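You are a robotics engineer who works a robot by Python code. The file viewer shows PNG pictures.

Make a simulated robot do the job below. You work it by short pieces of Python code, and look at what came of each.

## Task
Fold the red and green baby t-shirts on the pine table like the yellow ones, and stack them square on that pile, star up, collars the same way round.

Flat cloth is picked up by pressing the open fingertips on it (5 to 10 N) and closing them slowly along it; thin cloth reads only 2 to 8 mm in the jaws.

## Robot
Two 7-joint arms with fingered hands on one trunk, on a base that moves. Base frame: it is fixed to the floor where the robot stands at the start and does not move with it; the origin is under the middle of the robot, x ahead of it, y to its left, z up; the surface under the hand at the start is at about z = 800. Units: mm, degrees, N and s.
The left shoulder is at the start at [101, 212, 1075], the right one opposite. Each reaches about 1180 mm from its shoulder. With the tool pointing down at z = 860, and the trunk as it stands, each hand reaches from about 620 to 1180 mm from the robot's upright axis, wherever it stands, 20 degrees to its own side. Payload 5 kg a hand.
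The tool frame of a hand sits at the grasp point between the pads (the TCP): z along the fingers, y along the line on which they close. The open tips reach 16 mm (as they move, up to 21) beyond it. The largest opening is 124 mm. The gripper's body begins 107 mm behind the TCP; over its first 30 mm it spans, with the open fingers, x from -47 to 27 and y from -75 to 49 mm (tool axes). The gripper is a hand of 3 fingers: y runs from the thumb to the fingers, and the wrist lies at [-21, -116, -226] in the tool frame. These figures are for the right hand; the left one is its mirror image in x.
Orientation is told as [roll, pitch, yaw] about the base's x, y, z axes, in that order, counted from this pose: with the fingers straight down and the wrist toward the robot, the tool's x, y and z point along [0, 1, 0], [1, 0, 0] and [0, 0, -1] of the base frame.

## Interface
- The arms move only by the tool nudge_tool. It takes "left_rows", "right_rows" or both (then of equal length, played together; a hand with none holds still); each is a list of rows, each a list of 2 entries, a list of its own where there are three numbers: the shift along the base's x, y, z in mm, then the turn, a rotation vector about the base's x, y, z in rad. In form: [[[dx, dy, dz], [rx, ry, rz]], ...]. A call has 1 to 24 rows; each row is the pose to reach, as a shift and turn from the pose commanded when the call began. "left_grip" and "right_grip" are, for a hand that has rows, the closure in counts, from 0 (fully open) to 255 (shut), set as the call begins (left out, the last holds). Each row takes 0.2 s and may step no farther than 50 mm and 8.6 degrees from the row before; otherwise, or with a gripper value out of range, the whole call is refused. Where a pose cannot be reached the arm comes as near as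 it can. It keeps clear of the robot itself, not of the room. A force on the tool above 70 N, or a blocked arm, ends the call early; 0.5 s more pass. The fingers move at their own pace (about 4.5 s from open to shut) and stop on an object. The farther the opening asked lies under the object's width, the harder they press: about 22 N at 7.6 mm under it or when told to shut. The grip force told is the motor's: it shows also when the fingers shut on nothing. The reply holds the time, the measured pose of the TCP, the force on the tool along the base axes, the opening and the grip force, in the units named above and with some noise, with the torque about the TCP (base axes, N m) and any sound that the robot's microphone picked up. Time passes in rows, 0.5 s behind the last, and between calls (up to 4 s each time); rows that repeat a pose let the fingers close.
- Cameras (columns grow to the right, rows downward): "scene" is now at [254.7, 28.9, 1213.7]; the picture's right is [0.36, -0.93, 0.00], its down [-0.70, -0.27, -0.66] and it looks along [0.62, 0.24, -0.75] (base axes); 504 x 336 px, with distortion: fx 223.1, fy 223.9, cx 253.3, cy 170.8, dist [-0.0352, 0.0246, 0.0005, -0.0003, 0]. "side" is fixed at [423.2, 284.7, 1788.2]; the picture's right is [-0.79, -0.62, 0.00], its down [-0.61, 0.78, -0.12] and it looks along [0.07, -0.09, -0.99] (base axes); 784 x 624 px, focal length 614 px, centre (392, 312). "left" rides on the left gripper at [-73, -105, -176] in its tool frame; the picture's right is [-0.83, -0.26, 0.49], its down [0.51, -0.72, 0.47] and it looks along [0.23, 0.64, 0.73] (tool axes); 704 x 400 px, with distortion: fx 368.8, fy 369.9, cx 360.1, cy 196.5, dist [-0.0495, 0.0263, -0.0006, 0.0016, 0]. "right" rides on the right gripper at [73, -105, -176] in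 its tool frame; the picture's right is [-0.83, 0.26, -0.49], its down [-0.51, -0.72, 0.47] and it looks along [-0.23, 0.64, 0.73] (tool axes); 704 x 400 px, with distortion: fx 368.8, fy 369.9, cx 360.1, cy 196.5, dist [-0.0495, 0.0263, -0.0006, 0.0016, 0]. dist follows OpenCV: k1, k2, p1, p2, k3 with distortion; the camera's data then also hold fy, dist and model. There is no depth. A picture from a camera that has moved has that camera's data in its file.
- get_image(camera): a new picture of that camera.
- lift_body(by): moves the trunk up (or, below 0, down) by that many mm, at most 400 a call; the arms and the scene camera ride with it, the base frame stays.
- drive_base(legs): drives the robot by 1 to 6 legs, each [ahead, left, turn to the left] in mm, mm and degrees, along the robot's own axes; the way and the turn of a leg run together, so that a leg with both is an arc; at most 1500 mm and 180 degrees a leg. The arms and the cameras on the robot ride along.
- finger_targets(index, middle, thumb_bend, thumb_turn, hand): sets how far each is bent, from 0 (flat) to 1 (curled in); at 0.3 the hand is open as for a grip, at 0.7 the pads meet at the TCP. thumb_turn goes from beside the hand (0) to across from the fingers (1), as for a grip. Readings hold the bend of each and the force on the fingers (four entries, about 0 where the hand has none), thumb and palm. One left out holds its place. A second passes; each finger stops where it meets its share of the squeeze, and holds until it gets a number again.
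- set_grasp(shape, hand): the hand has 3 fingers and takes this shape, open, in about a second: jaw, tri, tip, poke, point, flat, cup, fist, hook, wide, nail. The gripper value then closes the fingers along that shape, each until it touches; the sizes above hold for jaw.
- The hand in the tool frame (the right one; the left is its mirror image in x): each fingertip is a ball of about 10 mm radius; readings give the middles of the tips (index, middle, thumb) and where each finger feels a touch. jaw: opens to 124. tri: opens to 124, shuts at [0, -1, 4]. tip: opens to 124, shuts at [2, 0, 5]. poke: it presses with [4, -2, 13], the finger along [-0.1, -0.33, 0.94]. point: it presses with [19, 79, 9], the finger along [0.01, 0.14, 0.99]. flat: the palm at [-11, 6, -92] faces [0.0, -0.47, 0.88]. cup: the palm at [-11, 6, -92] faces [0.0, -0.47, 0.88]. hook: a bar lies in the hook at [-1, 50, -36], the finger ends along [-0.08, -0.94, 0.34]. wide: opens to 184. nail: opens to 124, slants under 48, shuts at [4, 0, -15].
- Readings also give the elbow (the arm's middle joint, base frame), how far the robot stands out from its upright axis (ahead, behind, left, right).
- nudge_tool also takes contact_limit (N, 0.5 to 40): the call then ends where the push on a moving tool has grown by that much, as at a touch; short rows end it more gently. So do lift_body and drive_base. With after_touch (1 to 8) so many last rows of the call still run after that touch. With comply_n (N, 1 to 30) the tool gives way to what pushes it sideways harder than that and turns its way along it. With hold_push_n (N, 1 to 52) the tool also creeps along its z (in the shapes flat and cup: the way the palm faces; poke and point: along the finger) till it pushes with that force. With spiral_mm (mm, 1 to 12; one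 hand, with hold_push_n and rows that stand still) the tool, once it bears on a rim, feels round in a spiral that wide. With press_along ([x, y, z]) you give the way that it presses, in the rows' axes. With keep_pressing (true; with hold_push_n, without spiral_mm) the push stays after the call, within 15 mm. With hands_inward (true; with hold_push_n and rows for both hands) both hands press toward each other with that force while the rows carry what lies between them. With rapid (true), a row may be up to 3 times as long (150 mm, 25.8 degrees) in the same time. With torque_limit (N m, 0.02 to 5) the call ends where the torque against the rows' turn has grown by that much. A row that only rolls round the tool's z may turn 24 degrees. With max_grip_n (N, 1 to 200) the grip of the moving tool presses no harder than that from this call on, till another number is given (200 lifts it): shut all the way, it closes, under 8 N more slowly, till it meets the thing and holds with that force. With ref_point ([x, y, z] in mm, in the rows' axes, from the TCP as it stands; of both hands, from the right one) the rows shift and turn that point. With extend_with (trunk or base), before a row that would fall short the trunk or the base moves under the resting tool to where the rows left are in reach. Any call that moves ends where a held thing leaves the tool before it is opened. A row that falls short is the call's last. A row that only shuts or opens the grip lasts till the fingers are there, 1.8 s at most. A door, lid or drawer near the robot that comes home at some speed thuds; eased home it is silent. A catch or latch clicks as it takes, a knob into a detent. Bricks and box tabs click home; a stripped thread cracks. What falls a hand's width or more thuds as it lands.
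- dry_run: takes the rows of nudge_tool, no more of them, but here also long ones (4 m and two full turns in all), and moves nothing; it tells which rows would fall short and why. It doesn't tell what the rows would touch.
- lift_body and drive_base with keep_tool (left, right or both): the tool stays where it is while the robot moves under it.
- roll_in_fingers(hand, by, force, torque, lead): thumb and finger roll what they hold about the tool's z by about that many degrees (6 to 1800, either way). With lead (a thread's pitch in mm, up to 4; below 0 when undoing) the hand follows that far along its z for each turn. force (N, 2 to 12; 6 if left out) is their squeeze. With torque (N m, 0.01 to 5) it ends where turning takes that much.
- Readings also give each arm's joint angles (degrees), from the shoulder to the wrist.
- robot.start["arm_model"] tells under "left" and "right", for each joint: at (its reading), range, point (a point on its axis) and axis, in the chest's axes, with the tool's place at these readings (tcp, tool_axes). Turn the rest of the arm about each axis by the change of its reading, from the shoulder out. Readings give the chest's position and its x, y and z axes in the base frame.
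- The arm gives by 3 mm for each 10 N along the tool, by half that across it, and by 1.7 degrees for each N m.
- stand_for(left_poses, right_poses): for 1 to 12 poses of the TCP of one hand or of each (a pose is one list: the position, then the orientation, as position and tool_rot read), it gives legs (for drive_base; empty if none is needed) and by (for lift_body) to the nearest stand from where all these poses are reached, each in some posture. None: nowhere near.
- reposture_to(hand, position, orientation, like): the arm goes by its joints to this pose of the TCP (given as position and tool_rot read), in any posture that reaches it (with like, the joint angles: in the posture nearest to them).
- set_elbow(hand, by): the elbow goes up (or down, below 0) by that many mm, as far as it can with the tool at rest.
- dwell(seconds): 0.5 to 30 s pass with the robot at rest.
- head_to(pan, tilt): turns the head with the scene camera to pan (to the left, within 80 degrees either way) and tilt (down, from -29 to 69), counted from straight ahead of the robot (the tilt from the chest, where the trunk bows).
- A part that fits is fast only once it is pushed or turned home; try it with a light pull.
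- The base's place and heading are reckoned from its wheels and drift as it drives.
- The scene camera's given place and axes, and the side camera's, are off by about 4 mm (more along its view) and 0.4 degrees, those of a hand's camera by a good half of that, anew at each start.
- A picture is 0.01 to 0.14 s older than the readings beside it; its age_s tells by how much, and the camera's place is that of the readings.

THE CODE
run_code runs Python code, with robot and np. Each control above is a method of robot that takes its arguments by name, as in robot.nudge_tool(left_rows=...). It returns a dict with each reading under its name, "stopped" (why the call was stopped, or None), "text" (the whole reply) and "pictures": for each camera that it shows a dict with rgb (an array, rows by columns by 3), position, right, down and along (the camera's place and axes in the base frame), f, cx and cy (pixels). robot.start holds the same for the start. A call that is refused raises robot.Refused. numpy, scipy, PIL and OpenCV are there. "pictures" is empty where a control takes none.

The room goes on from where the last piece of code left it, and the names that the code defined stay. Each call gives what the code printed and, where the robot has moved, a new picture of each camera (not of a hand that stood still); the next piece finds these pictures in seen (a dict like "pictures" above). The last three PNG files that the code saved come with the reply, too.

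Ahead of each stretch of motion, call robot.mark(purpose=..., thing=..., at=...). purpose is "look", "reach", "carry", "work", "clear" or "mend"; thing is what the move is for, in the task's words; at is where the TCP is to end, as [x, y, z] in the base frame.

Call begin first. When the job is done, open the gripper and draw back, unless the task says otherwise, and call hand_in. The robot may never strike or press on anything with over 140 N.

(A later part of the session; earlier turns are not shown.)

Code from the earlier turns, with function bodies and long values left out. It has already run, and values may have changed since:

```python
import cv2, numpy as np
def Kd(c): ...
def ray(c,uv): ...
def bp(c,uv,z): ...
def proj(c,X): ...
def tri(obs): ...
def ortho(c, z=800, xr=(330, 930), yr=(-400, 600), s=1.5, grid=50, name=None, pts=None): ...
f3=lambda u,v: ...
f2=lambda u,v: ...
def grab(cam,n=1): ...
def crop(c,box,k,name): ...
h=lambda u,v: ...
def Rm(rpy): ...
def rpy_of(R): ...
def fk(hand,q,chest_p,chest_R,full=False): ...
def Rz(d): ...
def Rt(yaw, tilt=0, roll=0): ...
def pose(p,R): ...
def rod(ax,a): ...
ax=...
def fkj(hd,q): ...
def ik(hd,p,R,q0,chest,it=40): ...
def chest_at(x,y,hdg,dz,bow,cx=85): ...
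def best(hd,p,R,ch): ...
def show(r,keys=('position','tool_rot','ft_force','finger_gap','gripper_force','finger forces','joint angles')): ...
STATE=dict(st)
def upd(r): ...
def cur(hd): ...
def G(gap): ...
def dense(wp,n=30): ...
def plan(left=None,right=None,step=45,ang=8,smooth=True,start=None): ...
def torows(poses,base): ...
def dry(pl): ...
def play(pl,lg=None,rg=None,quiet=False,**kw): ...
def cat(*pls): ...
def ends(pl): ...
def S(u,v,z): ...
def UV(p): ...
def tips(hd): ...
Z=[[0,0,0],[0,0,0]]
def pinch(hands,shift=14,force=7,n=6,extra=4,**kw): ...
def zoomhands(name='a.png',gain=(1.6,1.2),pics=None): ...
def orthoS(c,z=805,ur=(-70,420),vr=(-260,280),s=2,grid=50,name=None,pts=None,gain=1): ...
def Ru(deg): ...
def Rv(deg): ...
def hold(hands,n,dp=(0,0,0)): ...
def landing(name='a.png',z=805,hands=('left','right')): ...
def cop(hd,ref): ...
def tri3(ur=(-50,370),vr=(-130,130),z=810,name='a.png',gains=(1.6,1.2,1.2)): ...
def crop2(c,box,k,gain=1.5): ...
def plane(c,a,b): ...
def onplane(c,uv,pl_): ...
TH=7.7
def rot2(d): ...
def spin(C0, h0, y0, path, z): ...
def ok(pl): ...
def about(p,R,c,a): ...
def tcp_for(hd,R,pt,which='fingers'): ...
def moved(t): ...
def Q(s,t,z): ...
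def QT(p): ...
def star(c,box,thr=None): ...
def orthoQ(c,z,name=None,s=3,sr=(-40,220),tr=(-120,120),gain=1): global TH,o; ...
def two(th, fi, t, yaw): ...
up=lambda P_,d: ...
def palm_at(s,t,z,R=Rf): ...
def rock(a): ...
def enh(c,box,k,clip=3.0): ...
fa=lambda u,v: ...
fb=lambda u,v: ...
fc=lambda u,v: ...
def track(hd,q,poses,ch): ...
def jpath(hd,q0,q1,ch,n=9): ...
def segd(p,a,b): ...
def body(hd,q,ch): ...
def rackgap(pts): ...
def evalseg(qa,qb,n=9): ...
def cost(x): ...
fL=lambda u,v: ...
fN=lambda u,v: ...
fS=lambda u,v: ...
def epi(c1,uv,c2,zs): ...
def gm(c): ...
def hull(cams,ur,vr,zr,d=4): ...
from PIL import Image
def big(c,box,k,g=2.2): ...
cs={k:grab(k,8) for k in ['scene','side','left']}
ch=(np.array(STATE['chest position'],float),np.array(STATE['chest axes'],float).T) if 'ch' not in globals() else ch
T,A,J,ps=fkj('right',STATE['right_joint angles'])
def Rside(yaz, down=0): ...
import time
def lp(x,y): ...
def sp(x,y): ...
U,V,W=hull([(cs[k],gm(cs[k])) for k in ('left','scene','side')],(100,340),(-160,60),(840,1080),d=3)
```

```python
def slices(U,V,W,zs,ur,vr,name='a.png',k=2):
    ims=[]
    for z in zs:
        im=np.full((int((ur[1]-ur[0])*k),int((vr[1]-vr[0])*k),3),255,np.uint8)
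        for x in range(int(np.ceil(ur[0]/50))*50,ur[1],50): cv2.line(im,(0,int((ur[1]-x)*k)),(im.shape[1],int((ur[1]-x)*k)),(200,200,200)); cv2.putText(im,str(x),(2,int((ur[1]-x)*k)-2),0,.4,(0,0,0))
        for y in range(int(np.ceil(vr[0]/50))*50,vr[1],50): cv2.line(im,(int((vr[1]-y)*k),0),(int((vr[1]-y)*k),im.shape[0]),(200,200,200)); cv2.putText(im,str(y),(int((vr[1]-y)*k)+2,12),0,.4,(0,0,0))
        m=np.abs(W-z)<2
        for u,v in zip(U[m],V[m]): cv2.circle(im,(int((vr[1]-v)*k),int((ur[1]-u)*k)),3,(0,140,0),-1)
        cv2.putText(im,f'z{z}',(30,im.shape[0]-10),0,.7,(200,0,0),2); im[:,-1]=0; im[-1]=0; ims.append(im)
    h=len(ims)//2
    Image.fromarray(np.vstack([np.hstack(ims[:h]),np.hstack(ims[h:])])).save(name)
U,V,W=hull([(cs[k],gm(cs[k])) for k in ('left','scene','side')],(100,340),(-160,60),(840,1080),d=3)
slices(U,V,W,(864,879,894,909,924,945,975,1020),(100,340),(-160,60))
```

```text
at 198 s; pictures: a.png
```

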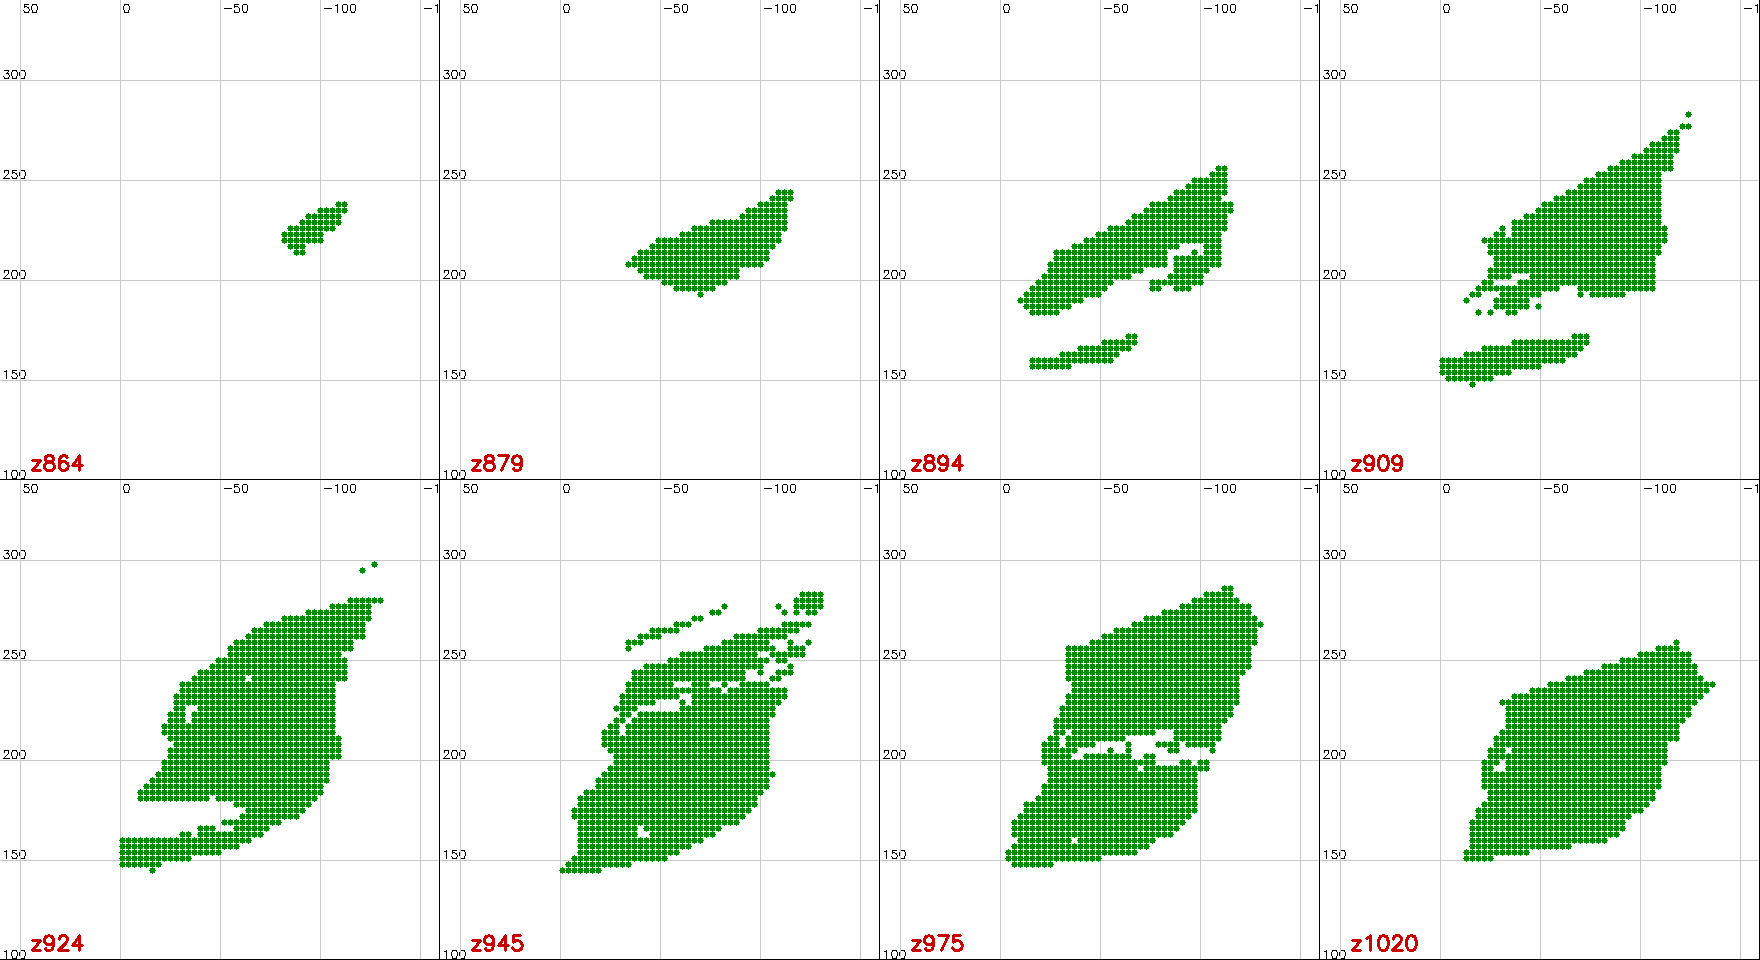

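```python
wr=[(S(195,-108,1195),Rt(8,-33)),(S(235,-175,1125),Rt(0,-33)),(S(290,-260,1045),Rt(-3,-35))]
wl=[(S(150,175,980),Rt(-45,-35)),(S(115,120,960),Rt(-5,-15)),(S(100,40,925),Rt(32,0))]
pl=plan(left=wl,right=wr,step=30,ang=8)
print(len(pl['left']))
for hd in pl:
    q,e,m=track(hd,STATE[hd+'_joint angles'],pl[hd],ch); print(hd,q.round(0),round(e,3),round(m))
if ok(pl):
    robot.mark(purpose='work',thing='green t-shirt',at=wr[-1][0].round().tolist())
    r=play(pl,lg=G(36))
    tri3(ur=(-20,420),vr=(-300,100),z=806,gains=(1.8,1.5,1.8))
```

```text
15
left [ 89.  37. -95. 143. 164. 110. -61.] 1.202 0
right [ 62.  57. -59. 124.  -3. -73.  78.] 0.0 20
dry: every row is in reach
left fingertips at the last pose, as now bent (base frame): [[557.0, 357.0, 920.0], [543.0, 377.0, 920.0], [486.0, 322.0, 921.0]]
right fingertips at the last pose, as now bent (base frame): [[758.0, 81.0, 1045.0], [750.0, 56.0, 1042.0], [742.0, 73.0, 1036.0]]
t 203.2 stopped None
  left position=[520.1, 342.6, 924.9] tool_rot=[0.0, -0.2, 32.0] ft_force=[-0.5, 0.1, -0.1] finger_gap=34.9 gripper_force=0.0 finger forces=[0.0, 0.0, 0.1, 0.1, 0.0, 0.0] joint angles=[30.8, 7.7, -33.9, 127.8, -19.1, -113.1, 48.0]
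  right position=[748.0, 71.4, 1045.0] tool_rot=[0.0, -35.1, -2.8] ft_force=[-0.2, 0.0, -0.5] finger_gap=0.0 gripper_force=21.7 finger forces=[0.0, 0.1, 0.0, 0.0, 0.0, 0.0] joint angles=[61.7, 56.6, -58.8, 123.6, -3.6, -72.5, 78.0]
at 203 s; pictures: scene, right, left, side, a.png
```

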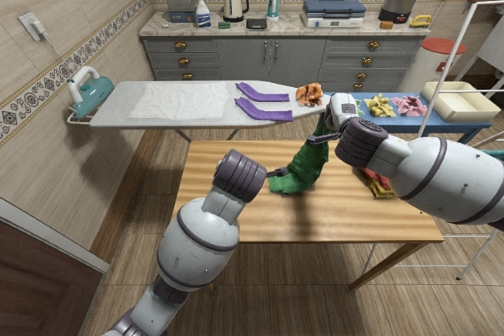

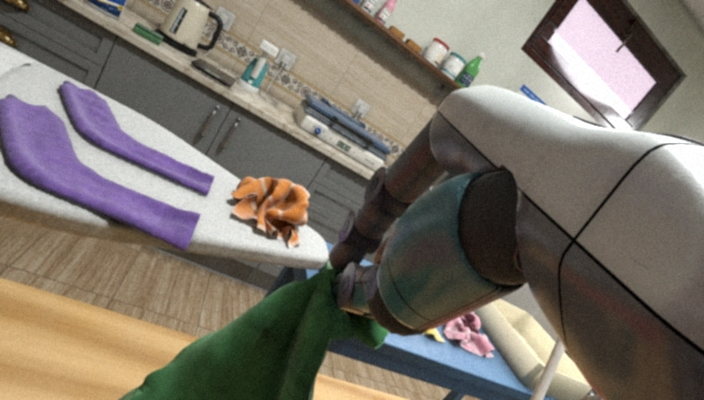

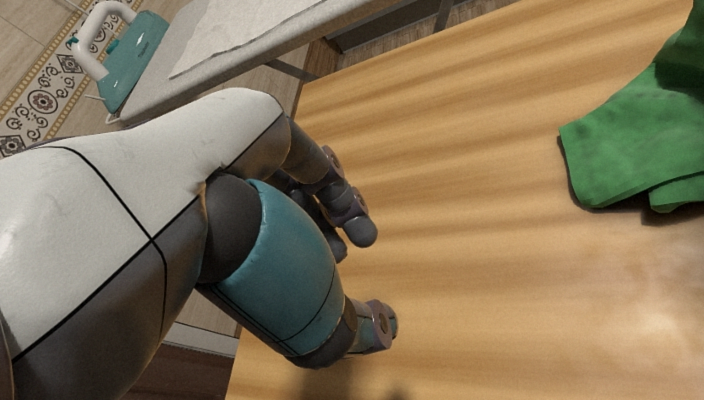

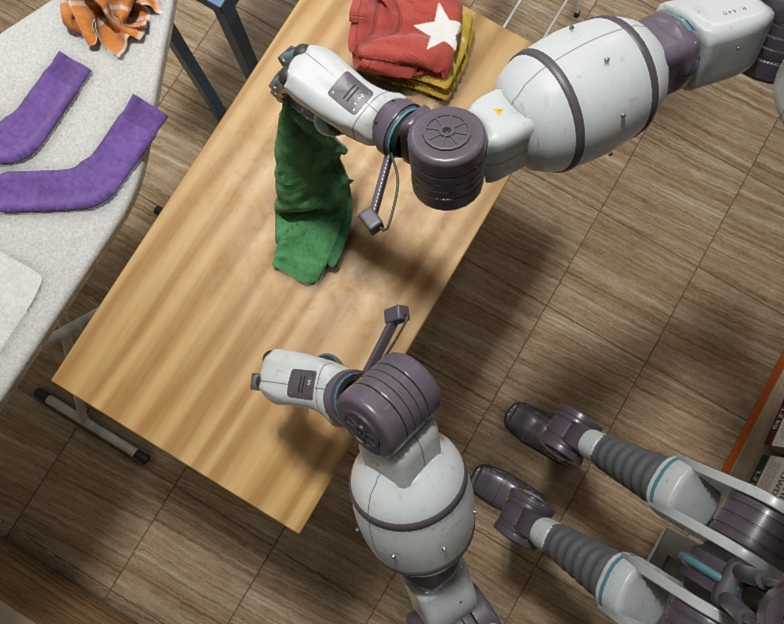

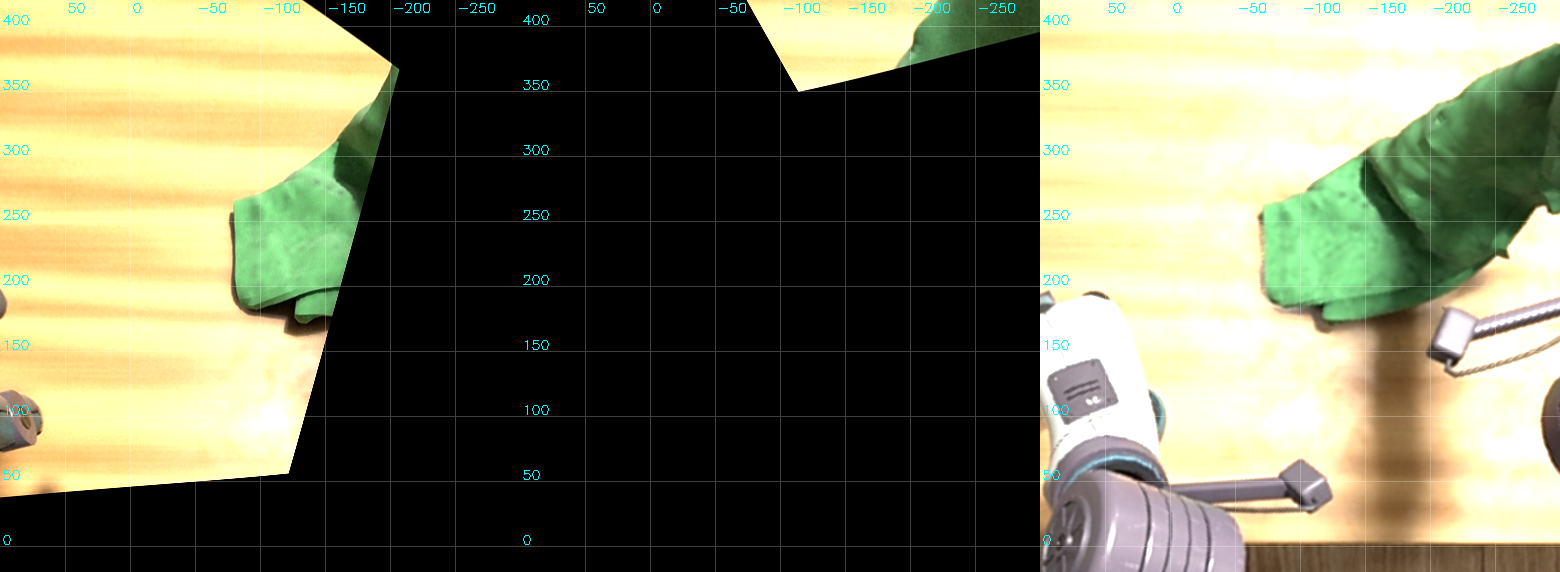

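```python
cs={k:grab(k,6) for k in ['scene','side','left']}
Image.fromarray(np.hstack([orthoS(cs[k],815,ur=(140,300),vr=(-190,-40),s=4,gain=g_,grid=20) for k,g_ in (('left',1.4),('side',1.4),('scene',1.6))])).save('a.png')
Image.fromarray(big(cs['left'],(530,40,704,250),5,1.6)).save('b.png')
for yaw in (22,15,8):
    pl=plan(left=[(S(185,-95,860),Rt(yaw)),(S(190,-98,818),Rt(yaw))])
    q,e,m=track('left',STATE['left_joint angles'],pl['left'],ch); print(yaw,q.round(0),round(e,3),round(m)); dry(pl)
```

```text
22 [ 36.   0. -41. 102. -18. -94.  51.] 0.0 21
dry: every row is in reach
left fingertips at the last pose, as now bent (base frame): [[655.0, 222.0, 813.0], [647.0, 245.0, 813.0], [600.0, 209.0, 814.0]]
15 [ 36.   2. -41. 103. -13. -91.  46.] 0.0 24
dry: every row is in reach
left fingertips at the last pose, as now bent (base frame): [[655.0, 219.0, 813.0], [650.0, 242.0, 813.0], [599.0, 212.0, 814.0]]
8 [ 37.   4. -41. 104.  -9. -88.  41.] 0.0 27
dry: every row is in reach
left fingertips at the last pose, as now bent (base frame): [[655.0, 215.0, 813.0], [652.0, 239.0, 813.0], [598.0, 215.0, 814.0]]
at 203 s; pictures: scene, side, a.png, b.png
```

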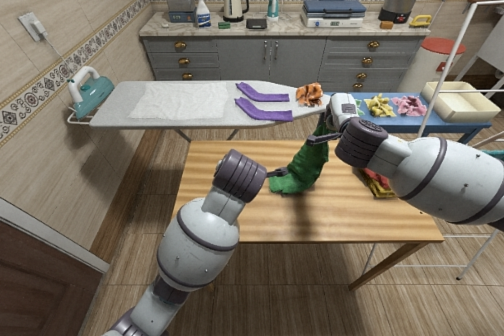

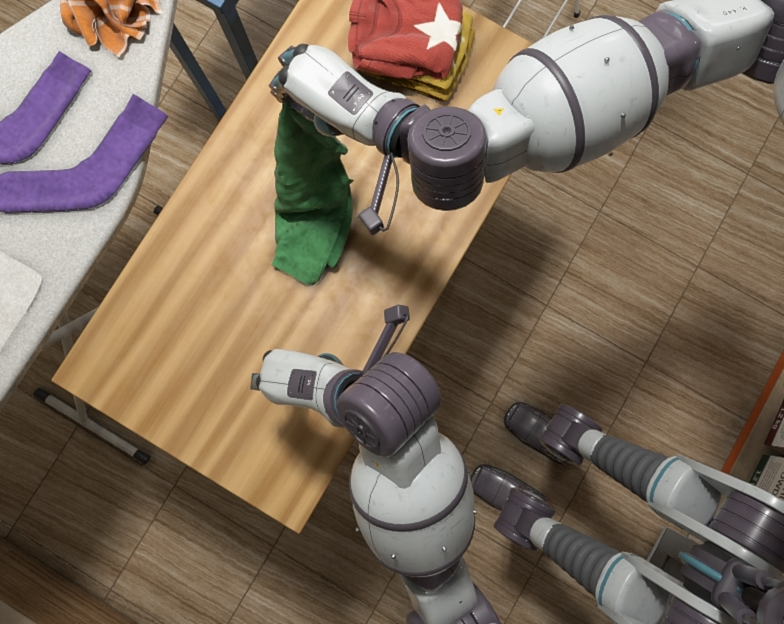

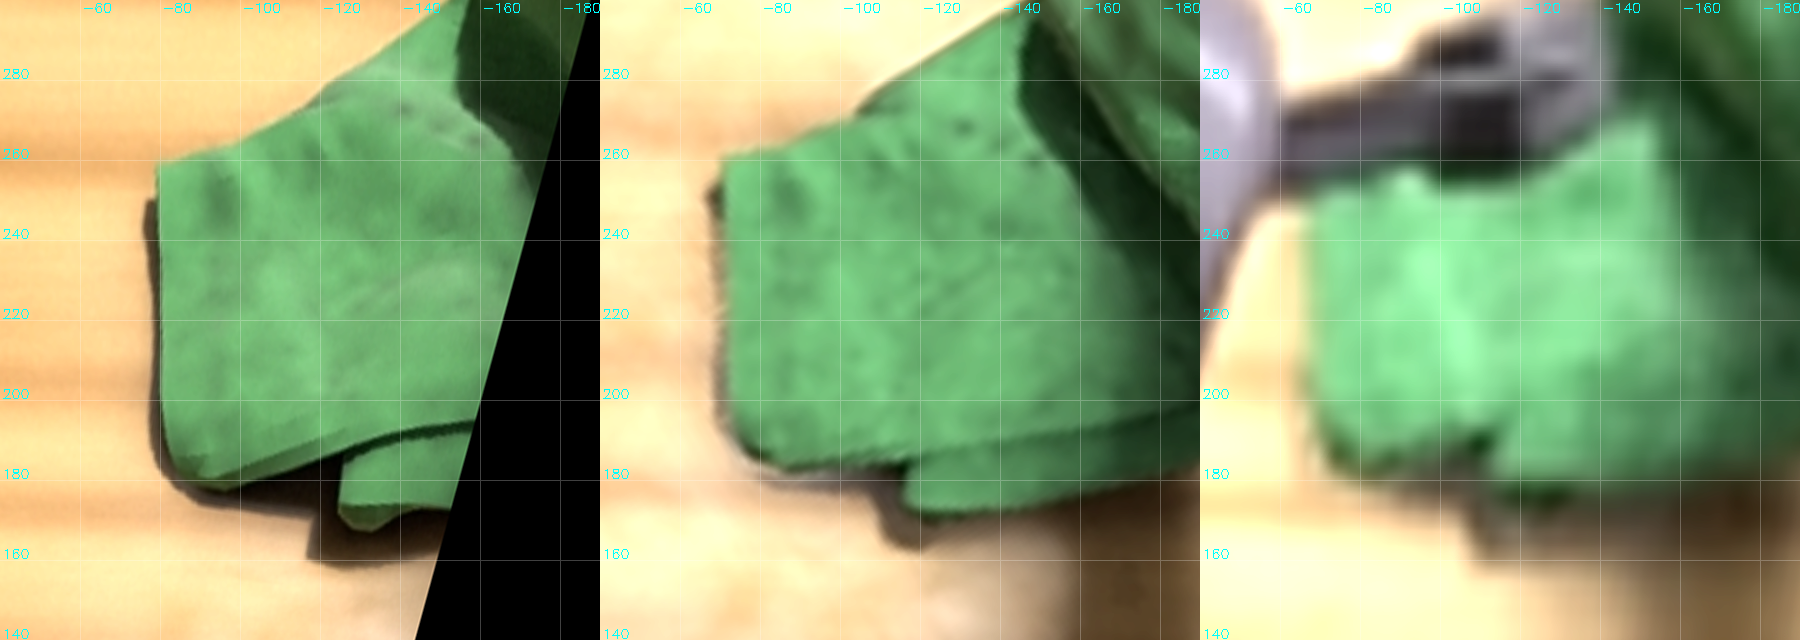

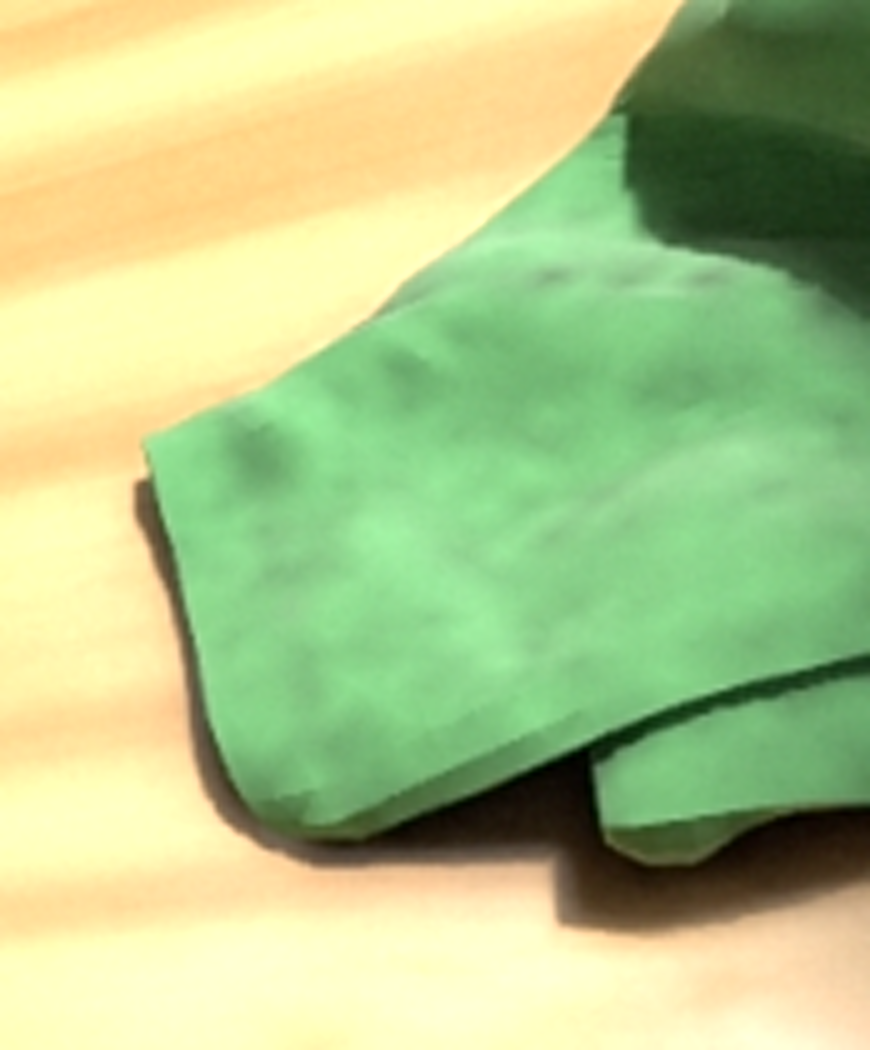

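```python
Rl=Rt(TH+3)
pl=plan(left=[(S(180,-75,880),Rl),(S(195,-98,836),Rl)],step=40)
if ok(pl):
    robot.mark(purpose='reach',thing='green t-shirt',at=S(195,-98,816).round().tolist())
    r=play(pl)
    landing(hands=('left',),z=812)
```

```text
dry: every row is in reach
left fingertips at the last pose, as now bent (base frame): [[660.0, 217.0, 831.0], [656.0, 241.0, 831.0], [603.0, 215.0, 832.0]]
t 205.1 stopped None
  left position=[631.4, 219.5, 836.2] tool_rot=[0.0, 0.2, 10.5] ft_force=[-0.5, 0.3, -0.3] finger_gap=34.9 gripper_force=0.1 finger forces=[0.0, 0.0, 0.0, 0.0, 0.0, 0.0] joint angles=[41.5, 6.9, -45.5, 104.3, -5.4, -91.8, 47.9]
  right position=[747.5, 71.2, 1044.8] tool_rot=[-0.1, -35.2, -2.7] ft_force=[-0.3, -0.3, -0.4] finger_gap=0.0 gripper_force=21.6 finger forces=[0.0, 0.0, 0.0, 0.1, 0.0, 0.0] joint angles=[61.6, 56.6, -58.8, 123.6, -3.6, -72.4, 78.1]
left [[222.0, -105.0], [221.0, -81.0], [165.0, -99.0]] [832. 831. 832.]
at 205 s; pictures: scene, left, side, a.png
```

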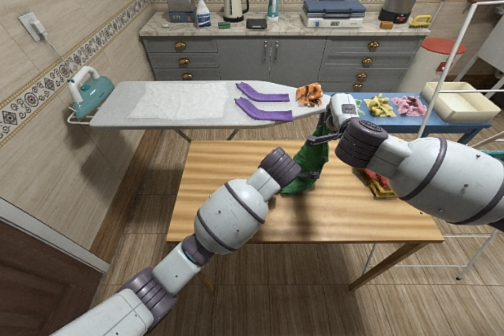

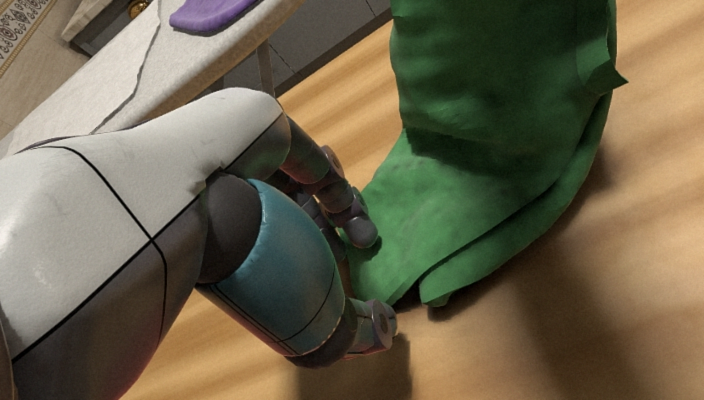

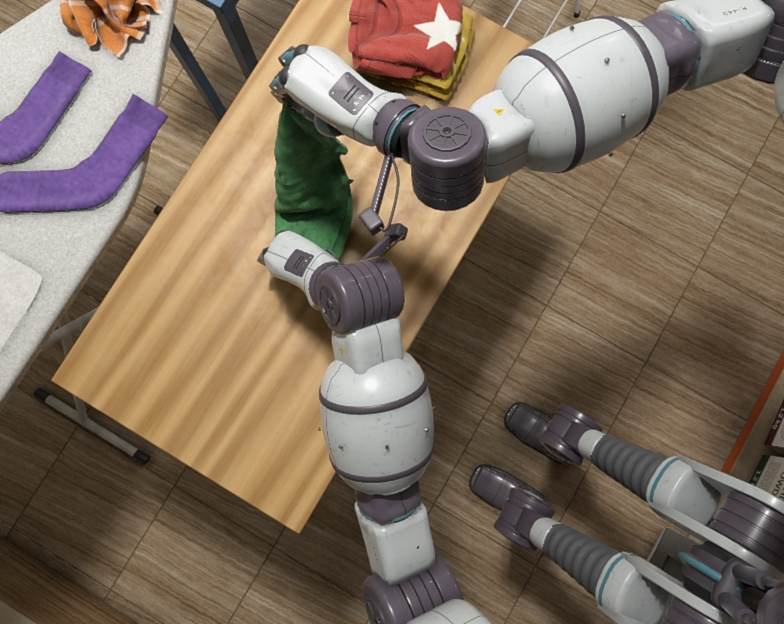

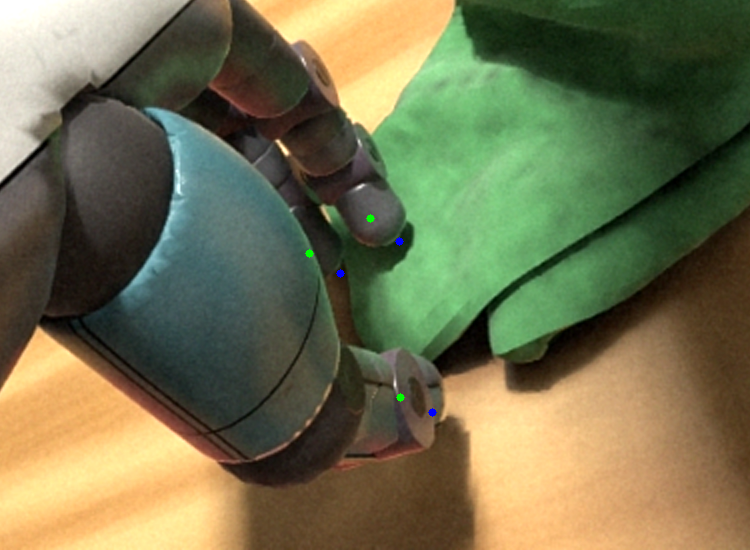

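```python
c=grab('left',3)
for nm,(x,y) in dict(hem=(490,320),hemtip=(495,352),cuff=(350,290),edge=(440,350),edge2=(500,292)).items():
    uv=((x+350)/2,(y+250)/2); print(nm,[UV(bp(c,uv,z)).round(0).tolist() for z in (810,816,822)])
Image.fromarray(np.hstack([orthoS(k_,z,ur=(140,300),vr=(-190,-40),s=4,gain=1.5,grid=20) for k_,z in ((c,820),(cs['left'],820))])).save('a.png')
```

```text
hem [[184.0, -124.0], [182.0, -126.0], [179.0, -127.0]]
hemtip [[175.0, -122.0], [172.0, -124.0], [170.0, -126.0]]
cuff [[215.0, -82.0], [211.0, -85.0], [208.0, -88.0]]
edge [[182.0, -106.0], [180.0, -108.0], [177.0, -111.0]]
edge2 [[191.0, -130.0], [188.0, -131.0], [185.0, -133.0]]
at 205 s; pictures: a.png
```

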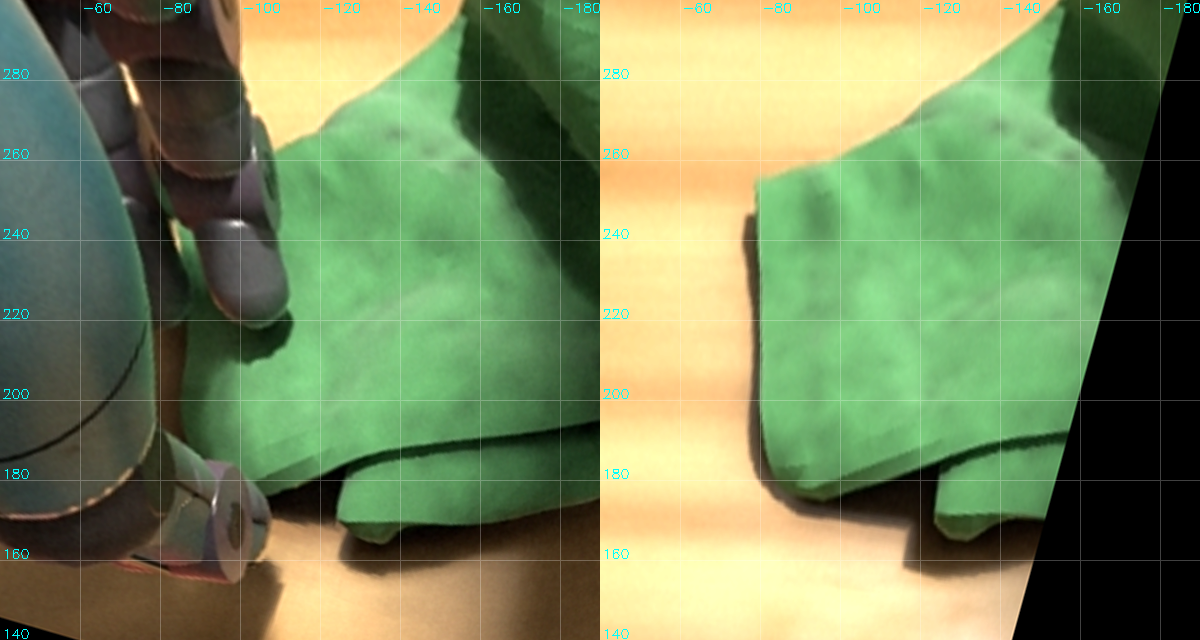

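```python
pl=plan(left=[(S(196,-106,821),Rl)],step=20)
if ok(pl):
    play(pl,quiet=True)
    r=upd(robot.nudge_tool(left_rows=[Z]*3,hold_push_n=7)); show(r)
    r=pinch(['left'],shift=14,force=7)
    print(STATE['left_fingertips'])
    Image.fromarray(big(grab('left',3),(250,130,600,400),4,1.6)).save('a.png')
```

```text
dry: every row is in reach
left fingertips at the last pose, as now bent (base frame): [[663.0, 210.0, 816.0], [659.0, 234.0, 816.0], [606.0, 207.0, 817.0]]
t 206.9 stopped None
  left position=[635.8, 211.2, 817.3] tool_rot=[-0.2, -0.4, 10.9] ft_force=[-1.1, 0.9, 8.2] finger_gap=34.7 gripper_force=0.0 finger forces=[0.0, 0.1, 0.1, 0.0, 1.0, 0.1] joint angles=[40.8, 6.2, -46.1, 101.9, -7.0, -89.2, 49.1]
  right position=[747.0, 70.9, 1044.7] tool_rot=[-0.1, -35.2, -2.7] ft_force=[0.1, 0.0, -0.3] finger_gap=0.0 gripper_force=22.2 finger forces=[0.0, 0.0, 0.1, 0.1, 0.0, 0.0] joint angles=[61.6, 56.6, -58.8, 123.6, -3.7, -72.4, 78.1]
t 209.3 stopped None
  left position=[649.6, 213.3, 817.4] tool_rot=[-0.2, -0.3, 10.9] ft_force=[0.8, -1.6, 5.9] finger_gap=0.0 gripper_force=21.8 finger forces=[0.0, 0.1, 0.1, 0.0, 5.4, 0.1] joint angles=[41.8, 5.8, -45.4, 100.1, -6.3, -88.4, 48.5]
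  right position=[747.3, 70.5, 1045.2] tool_rot=[0.0, -35.2, -2.8] ft_force=[0.1, 0.0, -0.2] finger_gap=0.0 gripper_force=22.3 finger forces=[0.0, 0.1, 0.0, 0.1, 0.1, 0.0] joint angles=[61.6, 56.6, -58.8, 123.6, -3.6, -72.4, 78.1]
[[-4.8, 6.0, 5.0], [14.8, 3.7, 3.7], [2.0, -11.8, 4.6]]
at 209 s; pictures: scene, left, side, a.png
```

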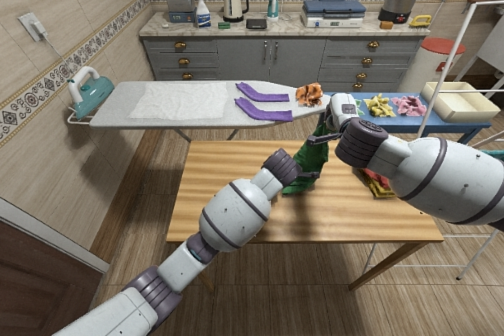

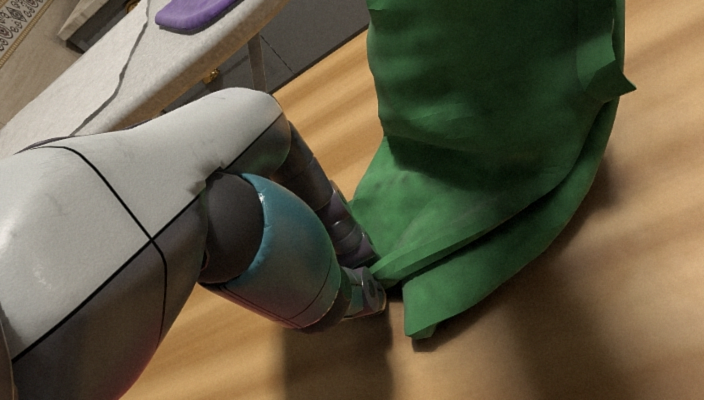

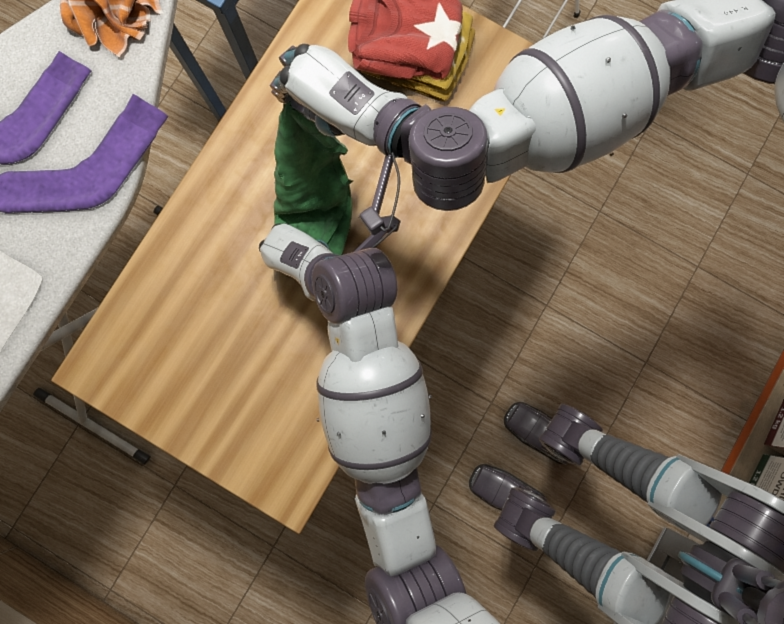

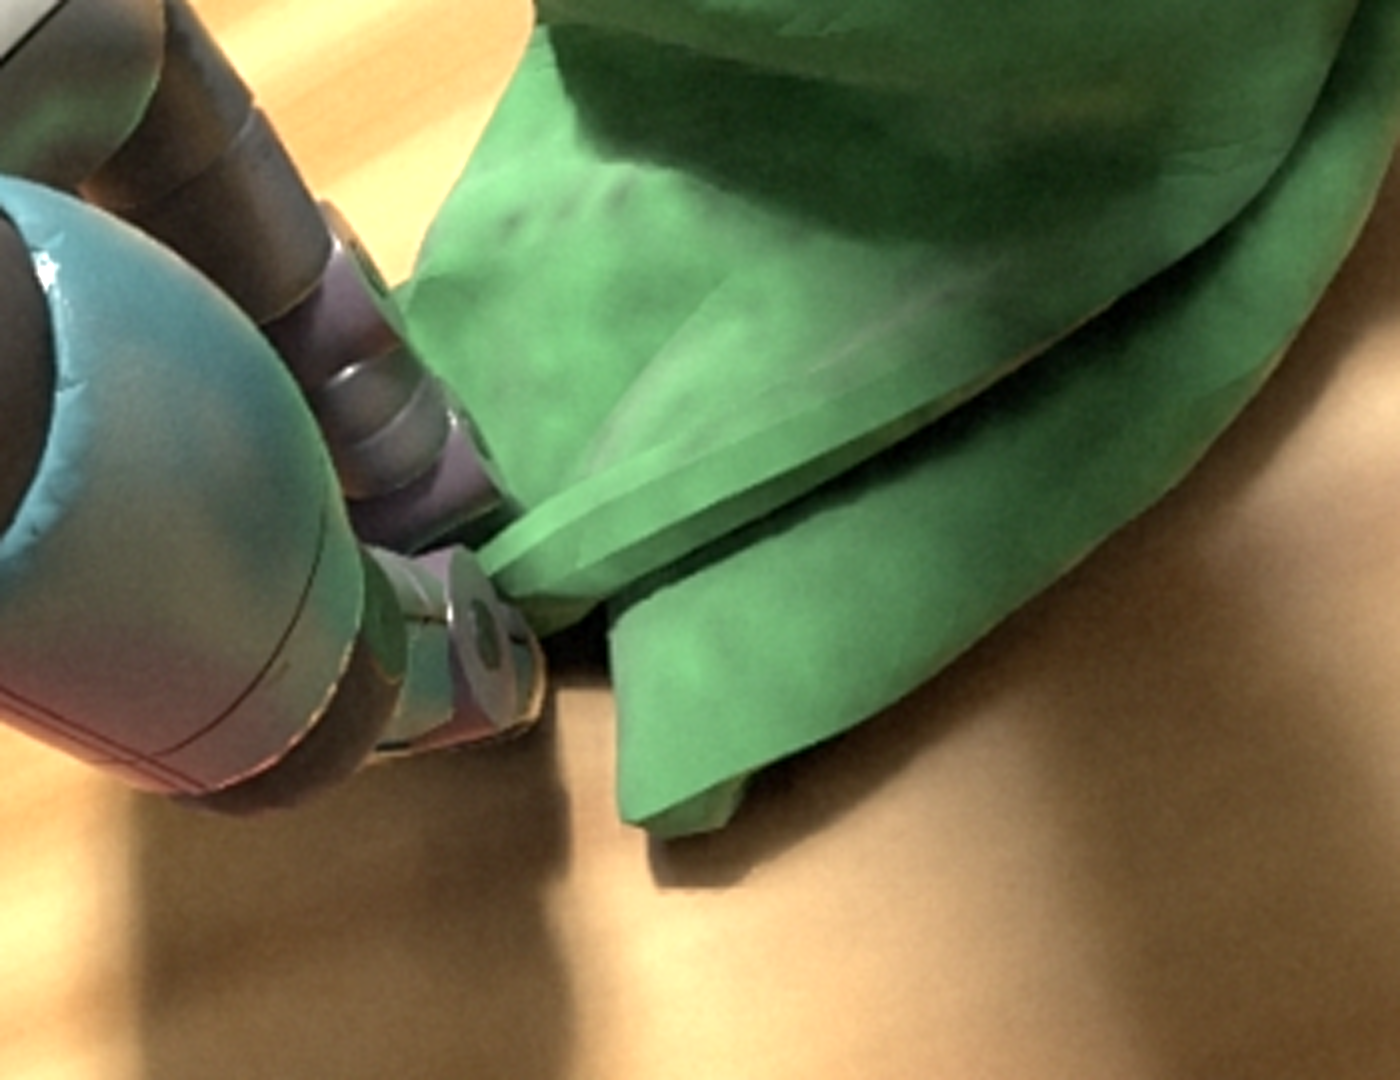

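```python
wl=[(S(213,-92,860),Rt(TH+2,-3)),(S(262,45,985),Rt(TH-4,-12)),(S(335,162,1125),Rt(TH-8,-20))]
wr=[(S(295,-258,1065),Rt(0,-33)),(S(312,-235,1095),Rt(TH+2,-27)),(S(335,-180,1125),Rt(TH+8,-20))]
pl=plan(left=wl,right=wr,step=30,ang=8)
print(len(pl['left']),[int(np.linalg.norm(a[0]-b[0])) for a,b in zip(pl['left'],pl['right'])])
if ok(pl):
    robot.mark(purpose='work',thing='green t-shirt',at=wl[-1][0].round().tolist())
    r=play(pl); print(STATE['left_fingertips'],STATE['right_fingertips'])
    Image.fromarray(big(grab('scene',4),(130,50,380,230),6,1.6)).save('a.png')
```

```text
15 [279, 275, 275, 277, 281, 287, 293, 300, 305, 309, 313, 319, 325, 333, 342]
dry: every row is in reach
left fingertips at the last pose, as now bent (base frame): [[742.0, 493.0, 1119.0], [739.0, 513.0, 1119.0], [726.0, 500.0, 1113.0]]
right fingertips at the last pose, as now bent (base frame): [[789.0, 171.0, 1123.0], [788.0, 143.0, 1121.0], [774.0, 157.0, 1118.0]]
t 213.5 stopped None
  left position=[735.5, 498.7, 1120.7] tool_rot=[0.2, -19.7, -0.2] ft_force=[-0.1, -0.3, -0.7] finger_gap=0.0 gripper_force=22.1 finger forces=[0.0, 0.1, 0.1, 0.0, 0.0, 0.0] joint angles=[56.3, 30.7, -24.4, 114.4, 24.1, -81.1, 27.3]
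  right position=[782.5, 159.2, 1124.7] tool_rot=[-0.2, -19.6, 15.9] ft_force=[0.1, 0.1, -0.5] finger_gap=0.0 gripper_force=21.6 finger forces=[0.0, 0.1, 0.0, 0.1, 0.1, 0.0] joint angles=[80.2, 50.4, -59.9, 114.1, 34.1, -67.2, 52.9]
[[-4.4, 4.3, 4.8], [14.8, 3.7, 3.7], [2.8, -12.8, 4.9]] [[9.7, 8.6, 5.0], [-16.0, 0.2, 4.7], [0.7, -9.1, 3.4]]
at 214 s; pictures: scene, right, left, side, a.png
```

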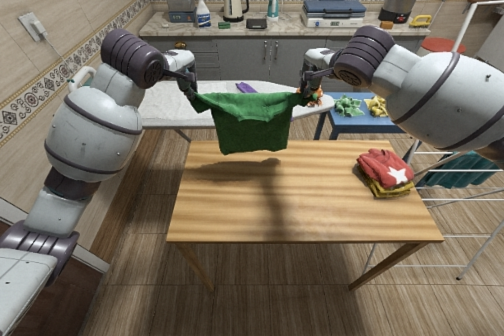

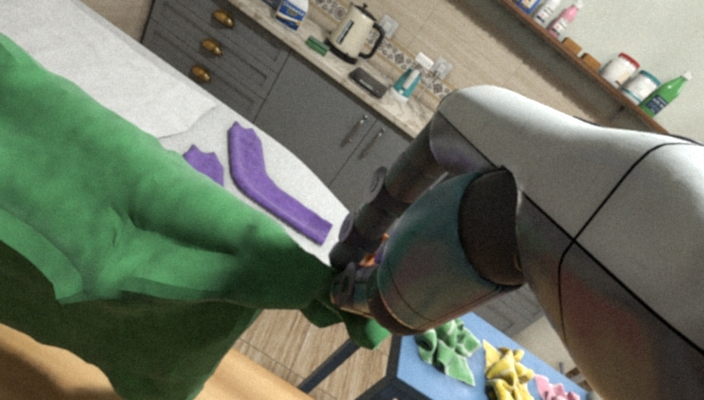

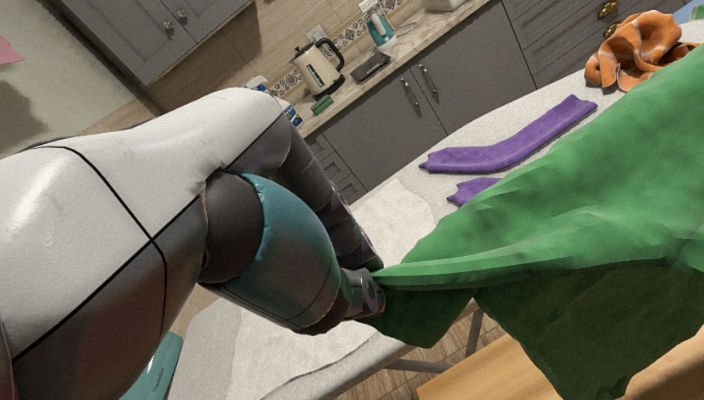

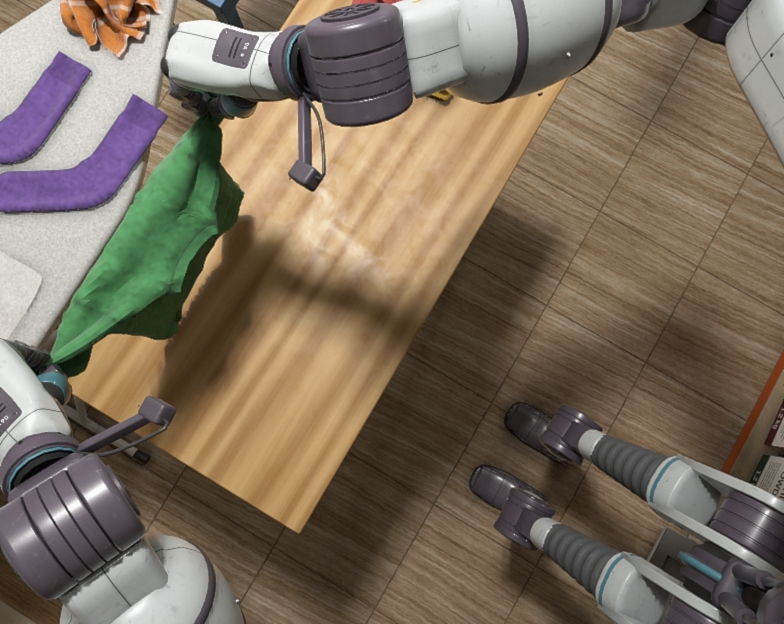

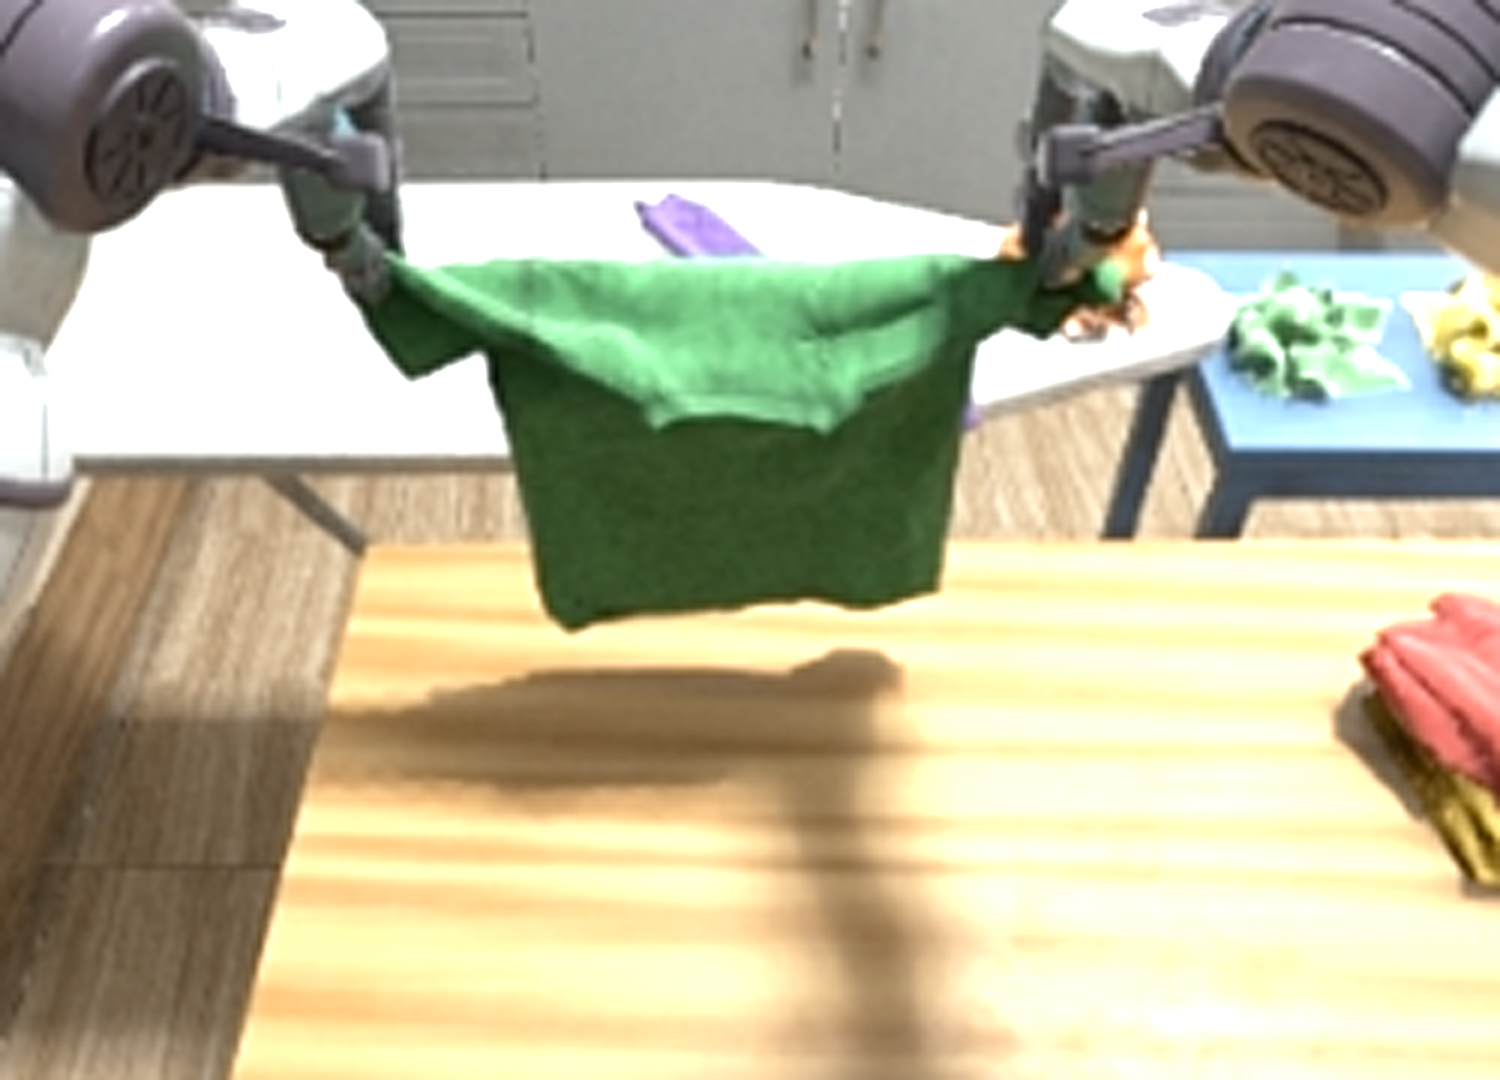

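```python
cs={k:grab(k,6) for k in ['scene','side','left','right']}
Image.fromarray(big(cs['side'],(40,100,270,390),4,1.6)).save('a.png')
Image.fromarray(np.hstack([big(cs['left'],(330,100,704,400),2.4,3),big(cs['right'],(0,100,400,400),2.4,3)])).save('b.png')
def sc(x,y): return (130+x/6-.42,50+y/6-.42)
for nm,a,b in [('collarL',sc(655,428),(181,291)),('collarR',sc(830,432),(223,233)),('hemL',sc(570,630),(178,336)),('hemR',sc(938,592),(243,195))]:
    X=tri([(cs['scene'],a),(cs['side'],b)]); 
    X0=X[0] if isinstance(X,tuple) else X
    print(nm,UV(X0).round(0),round(X0[2]),X[1:] if isinstance(X,tuple) else '')
```

```text
collarL [268.  32.] 1066 (array([3.8, 3.8]),)
collarR [262. -55.] 1068 (array([2.2, 2.2]),)
hemL [304.  97.] 883 (array([2.1, 2.1]),)
hemR [ 334. -134.] 886 (array([0.5, 0.5]),)
at 219 s; pictures: a.png, b.png
```

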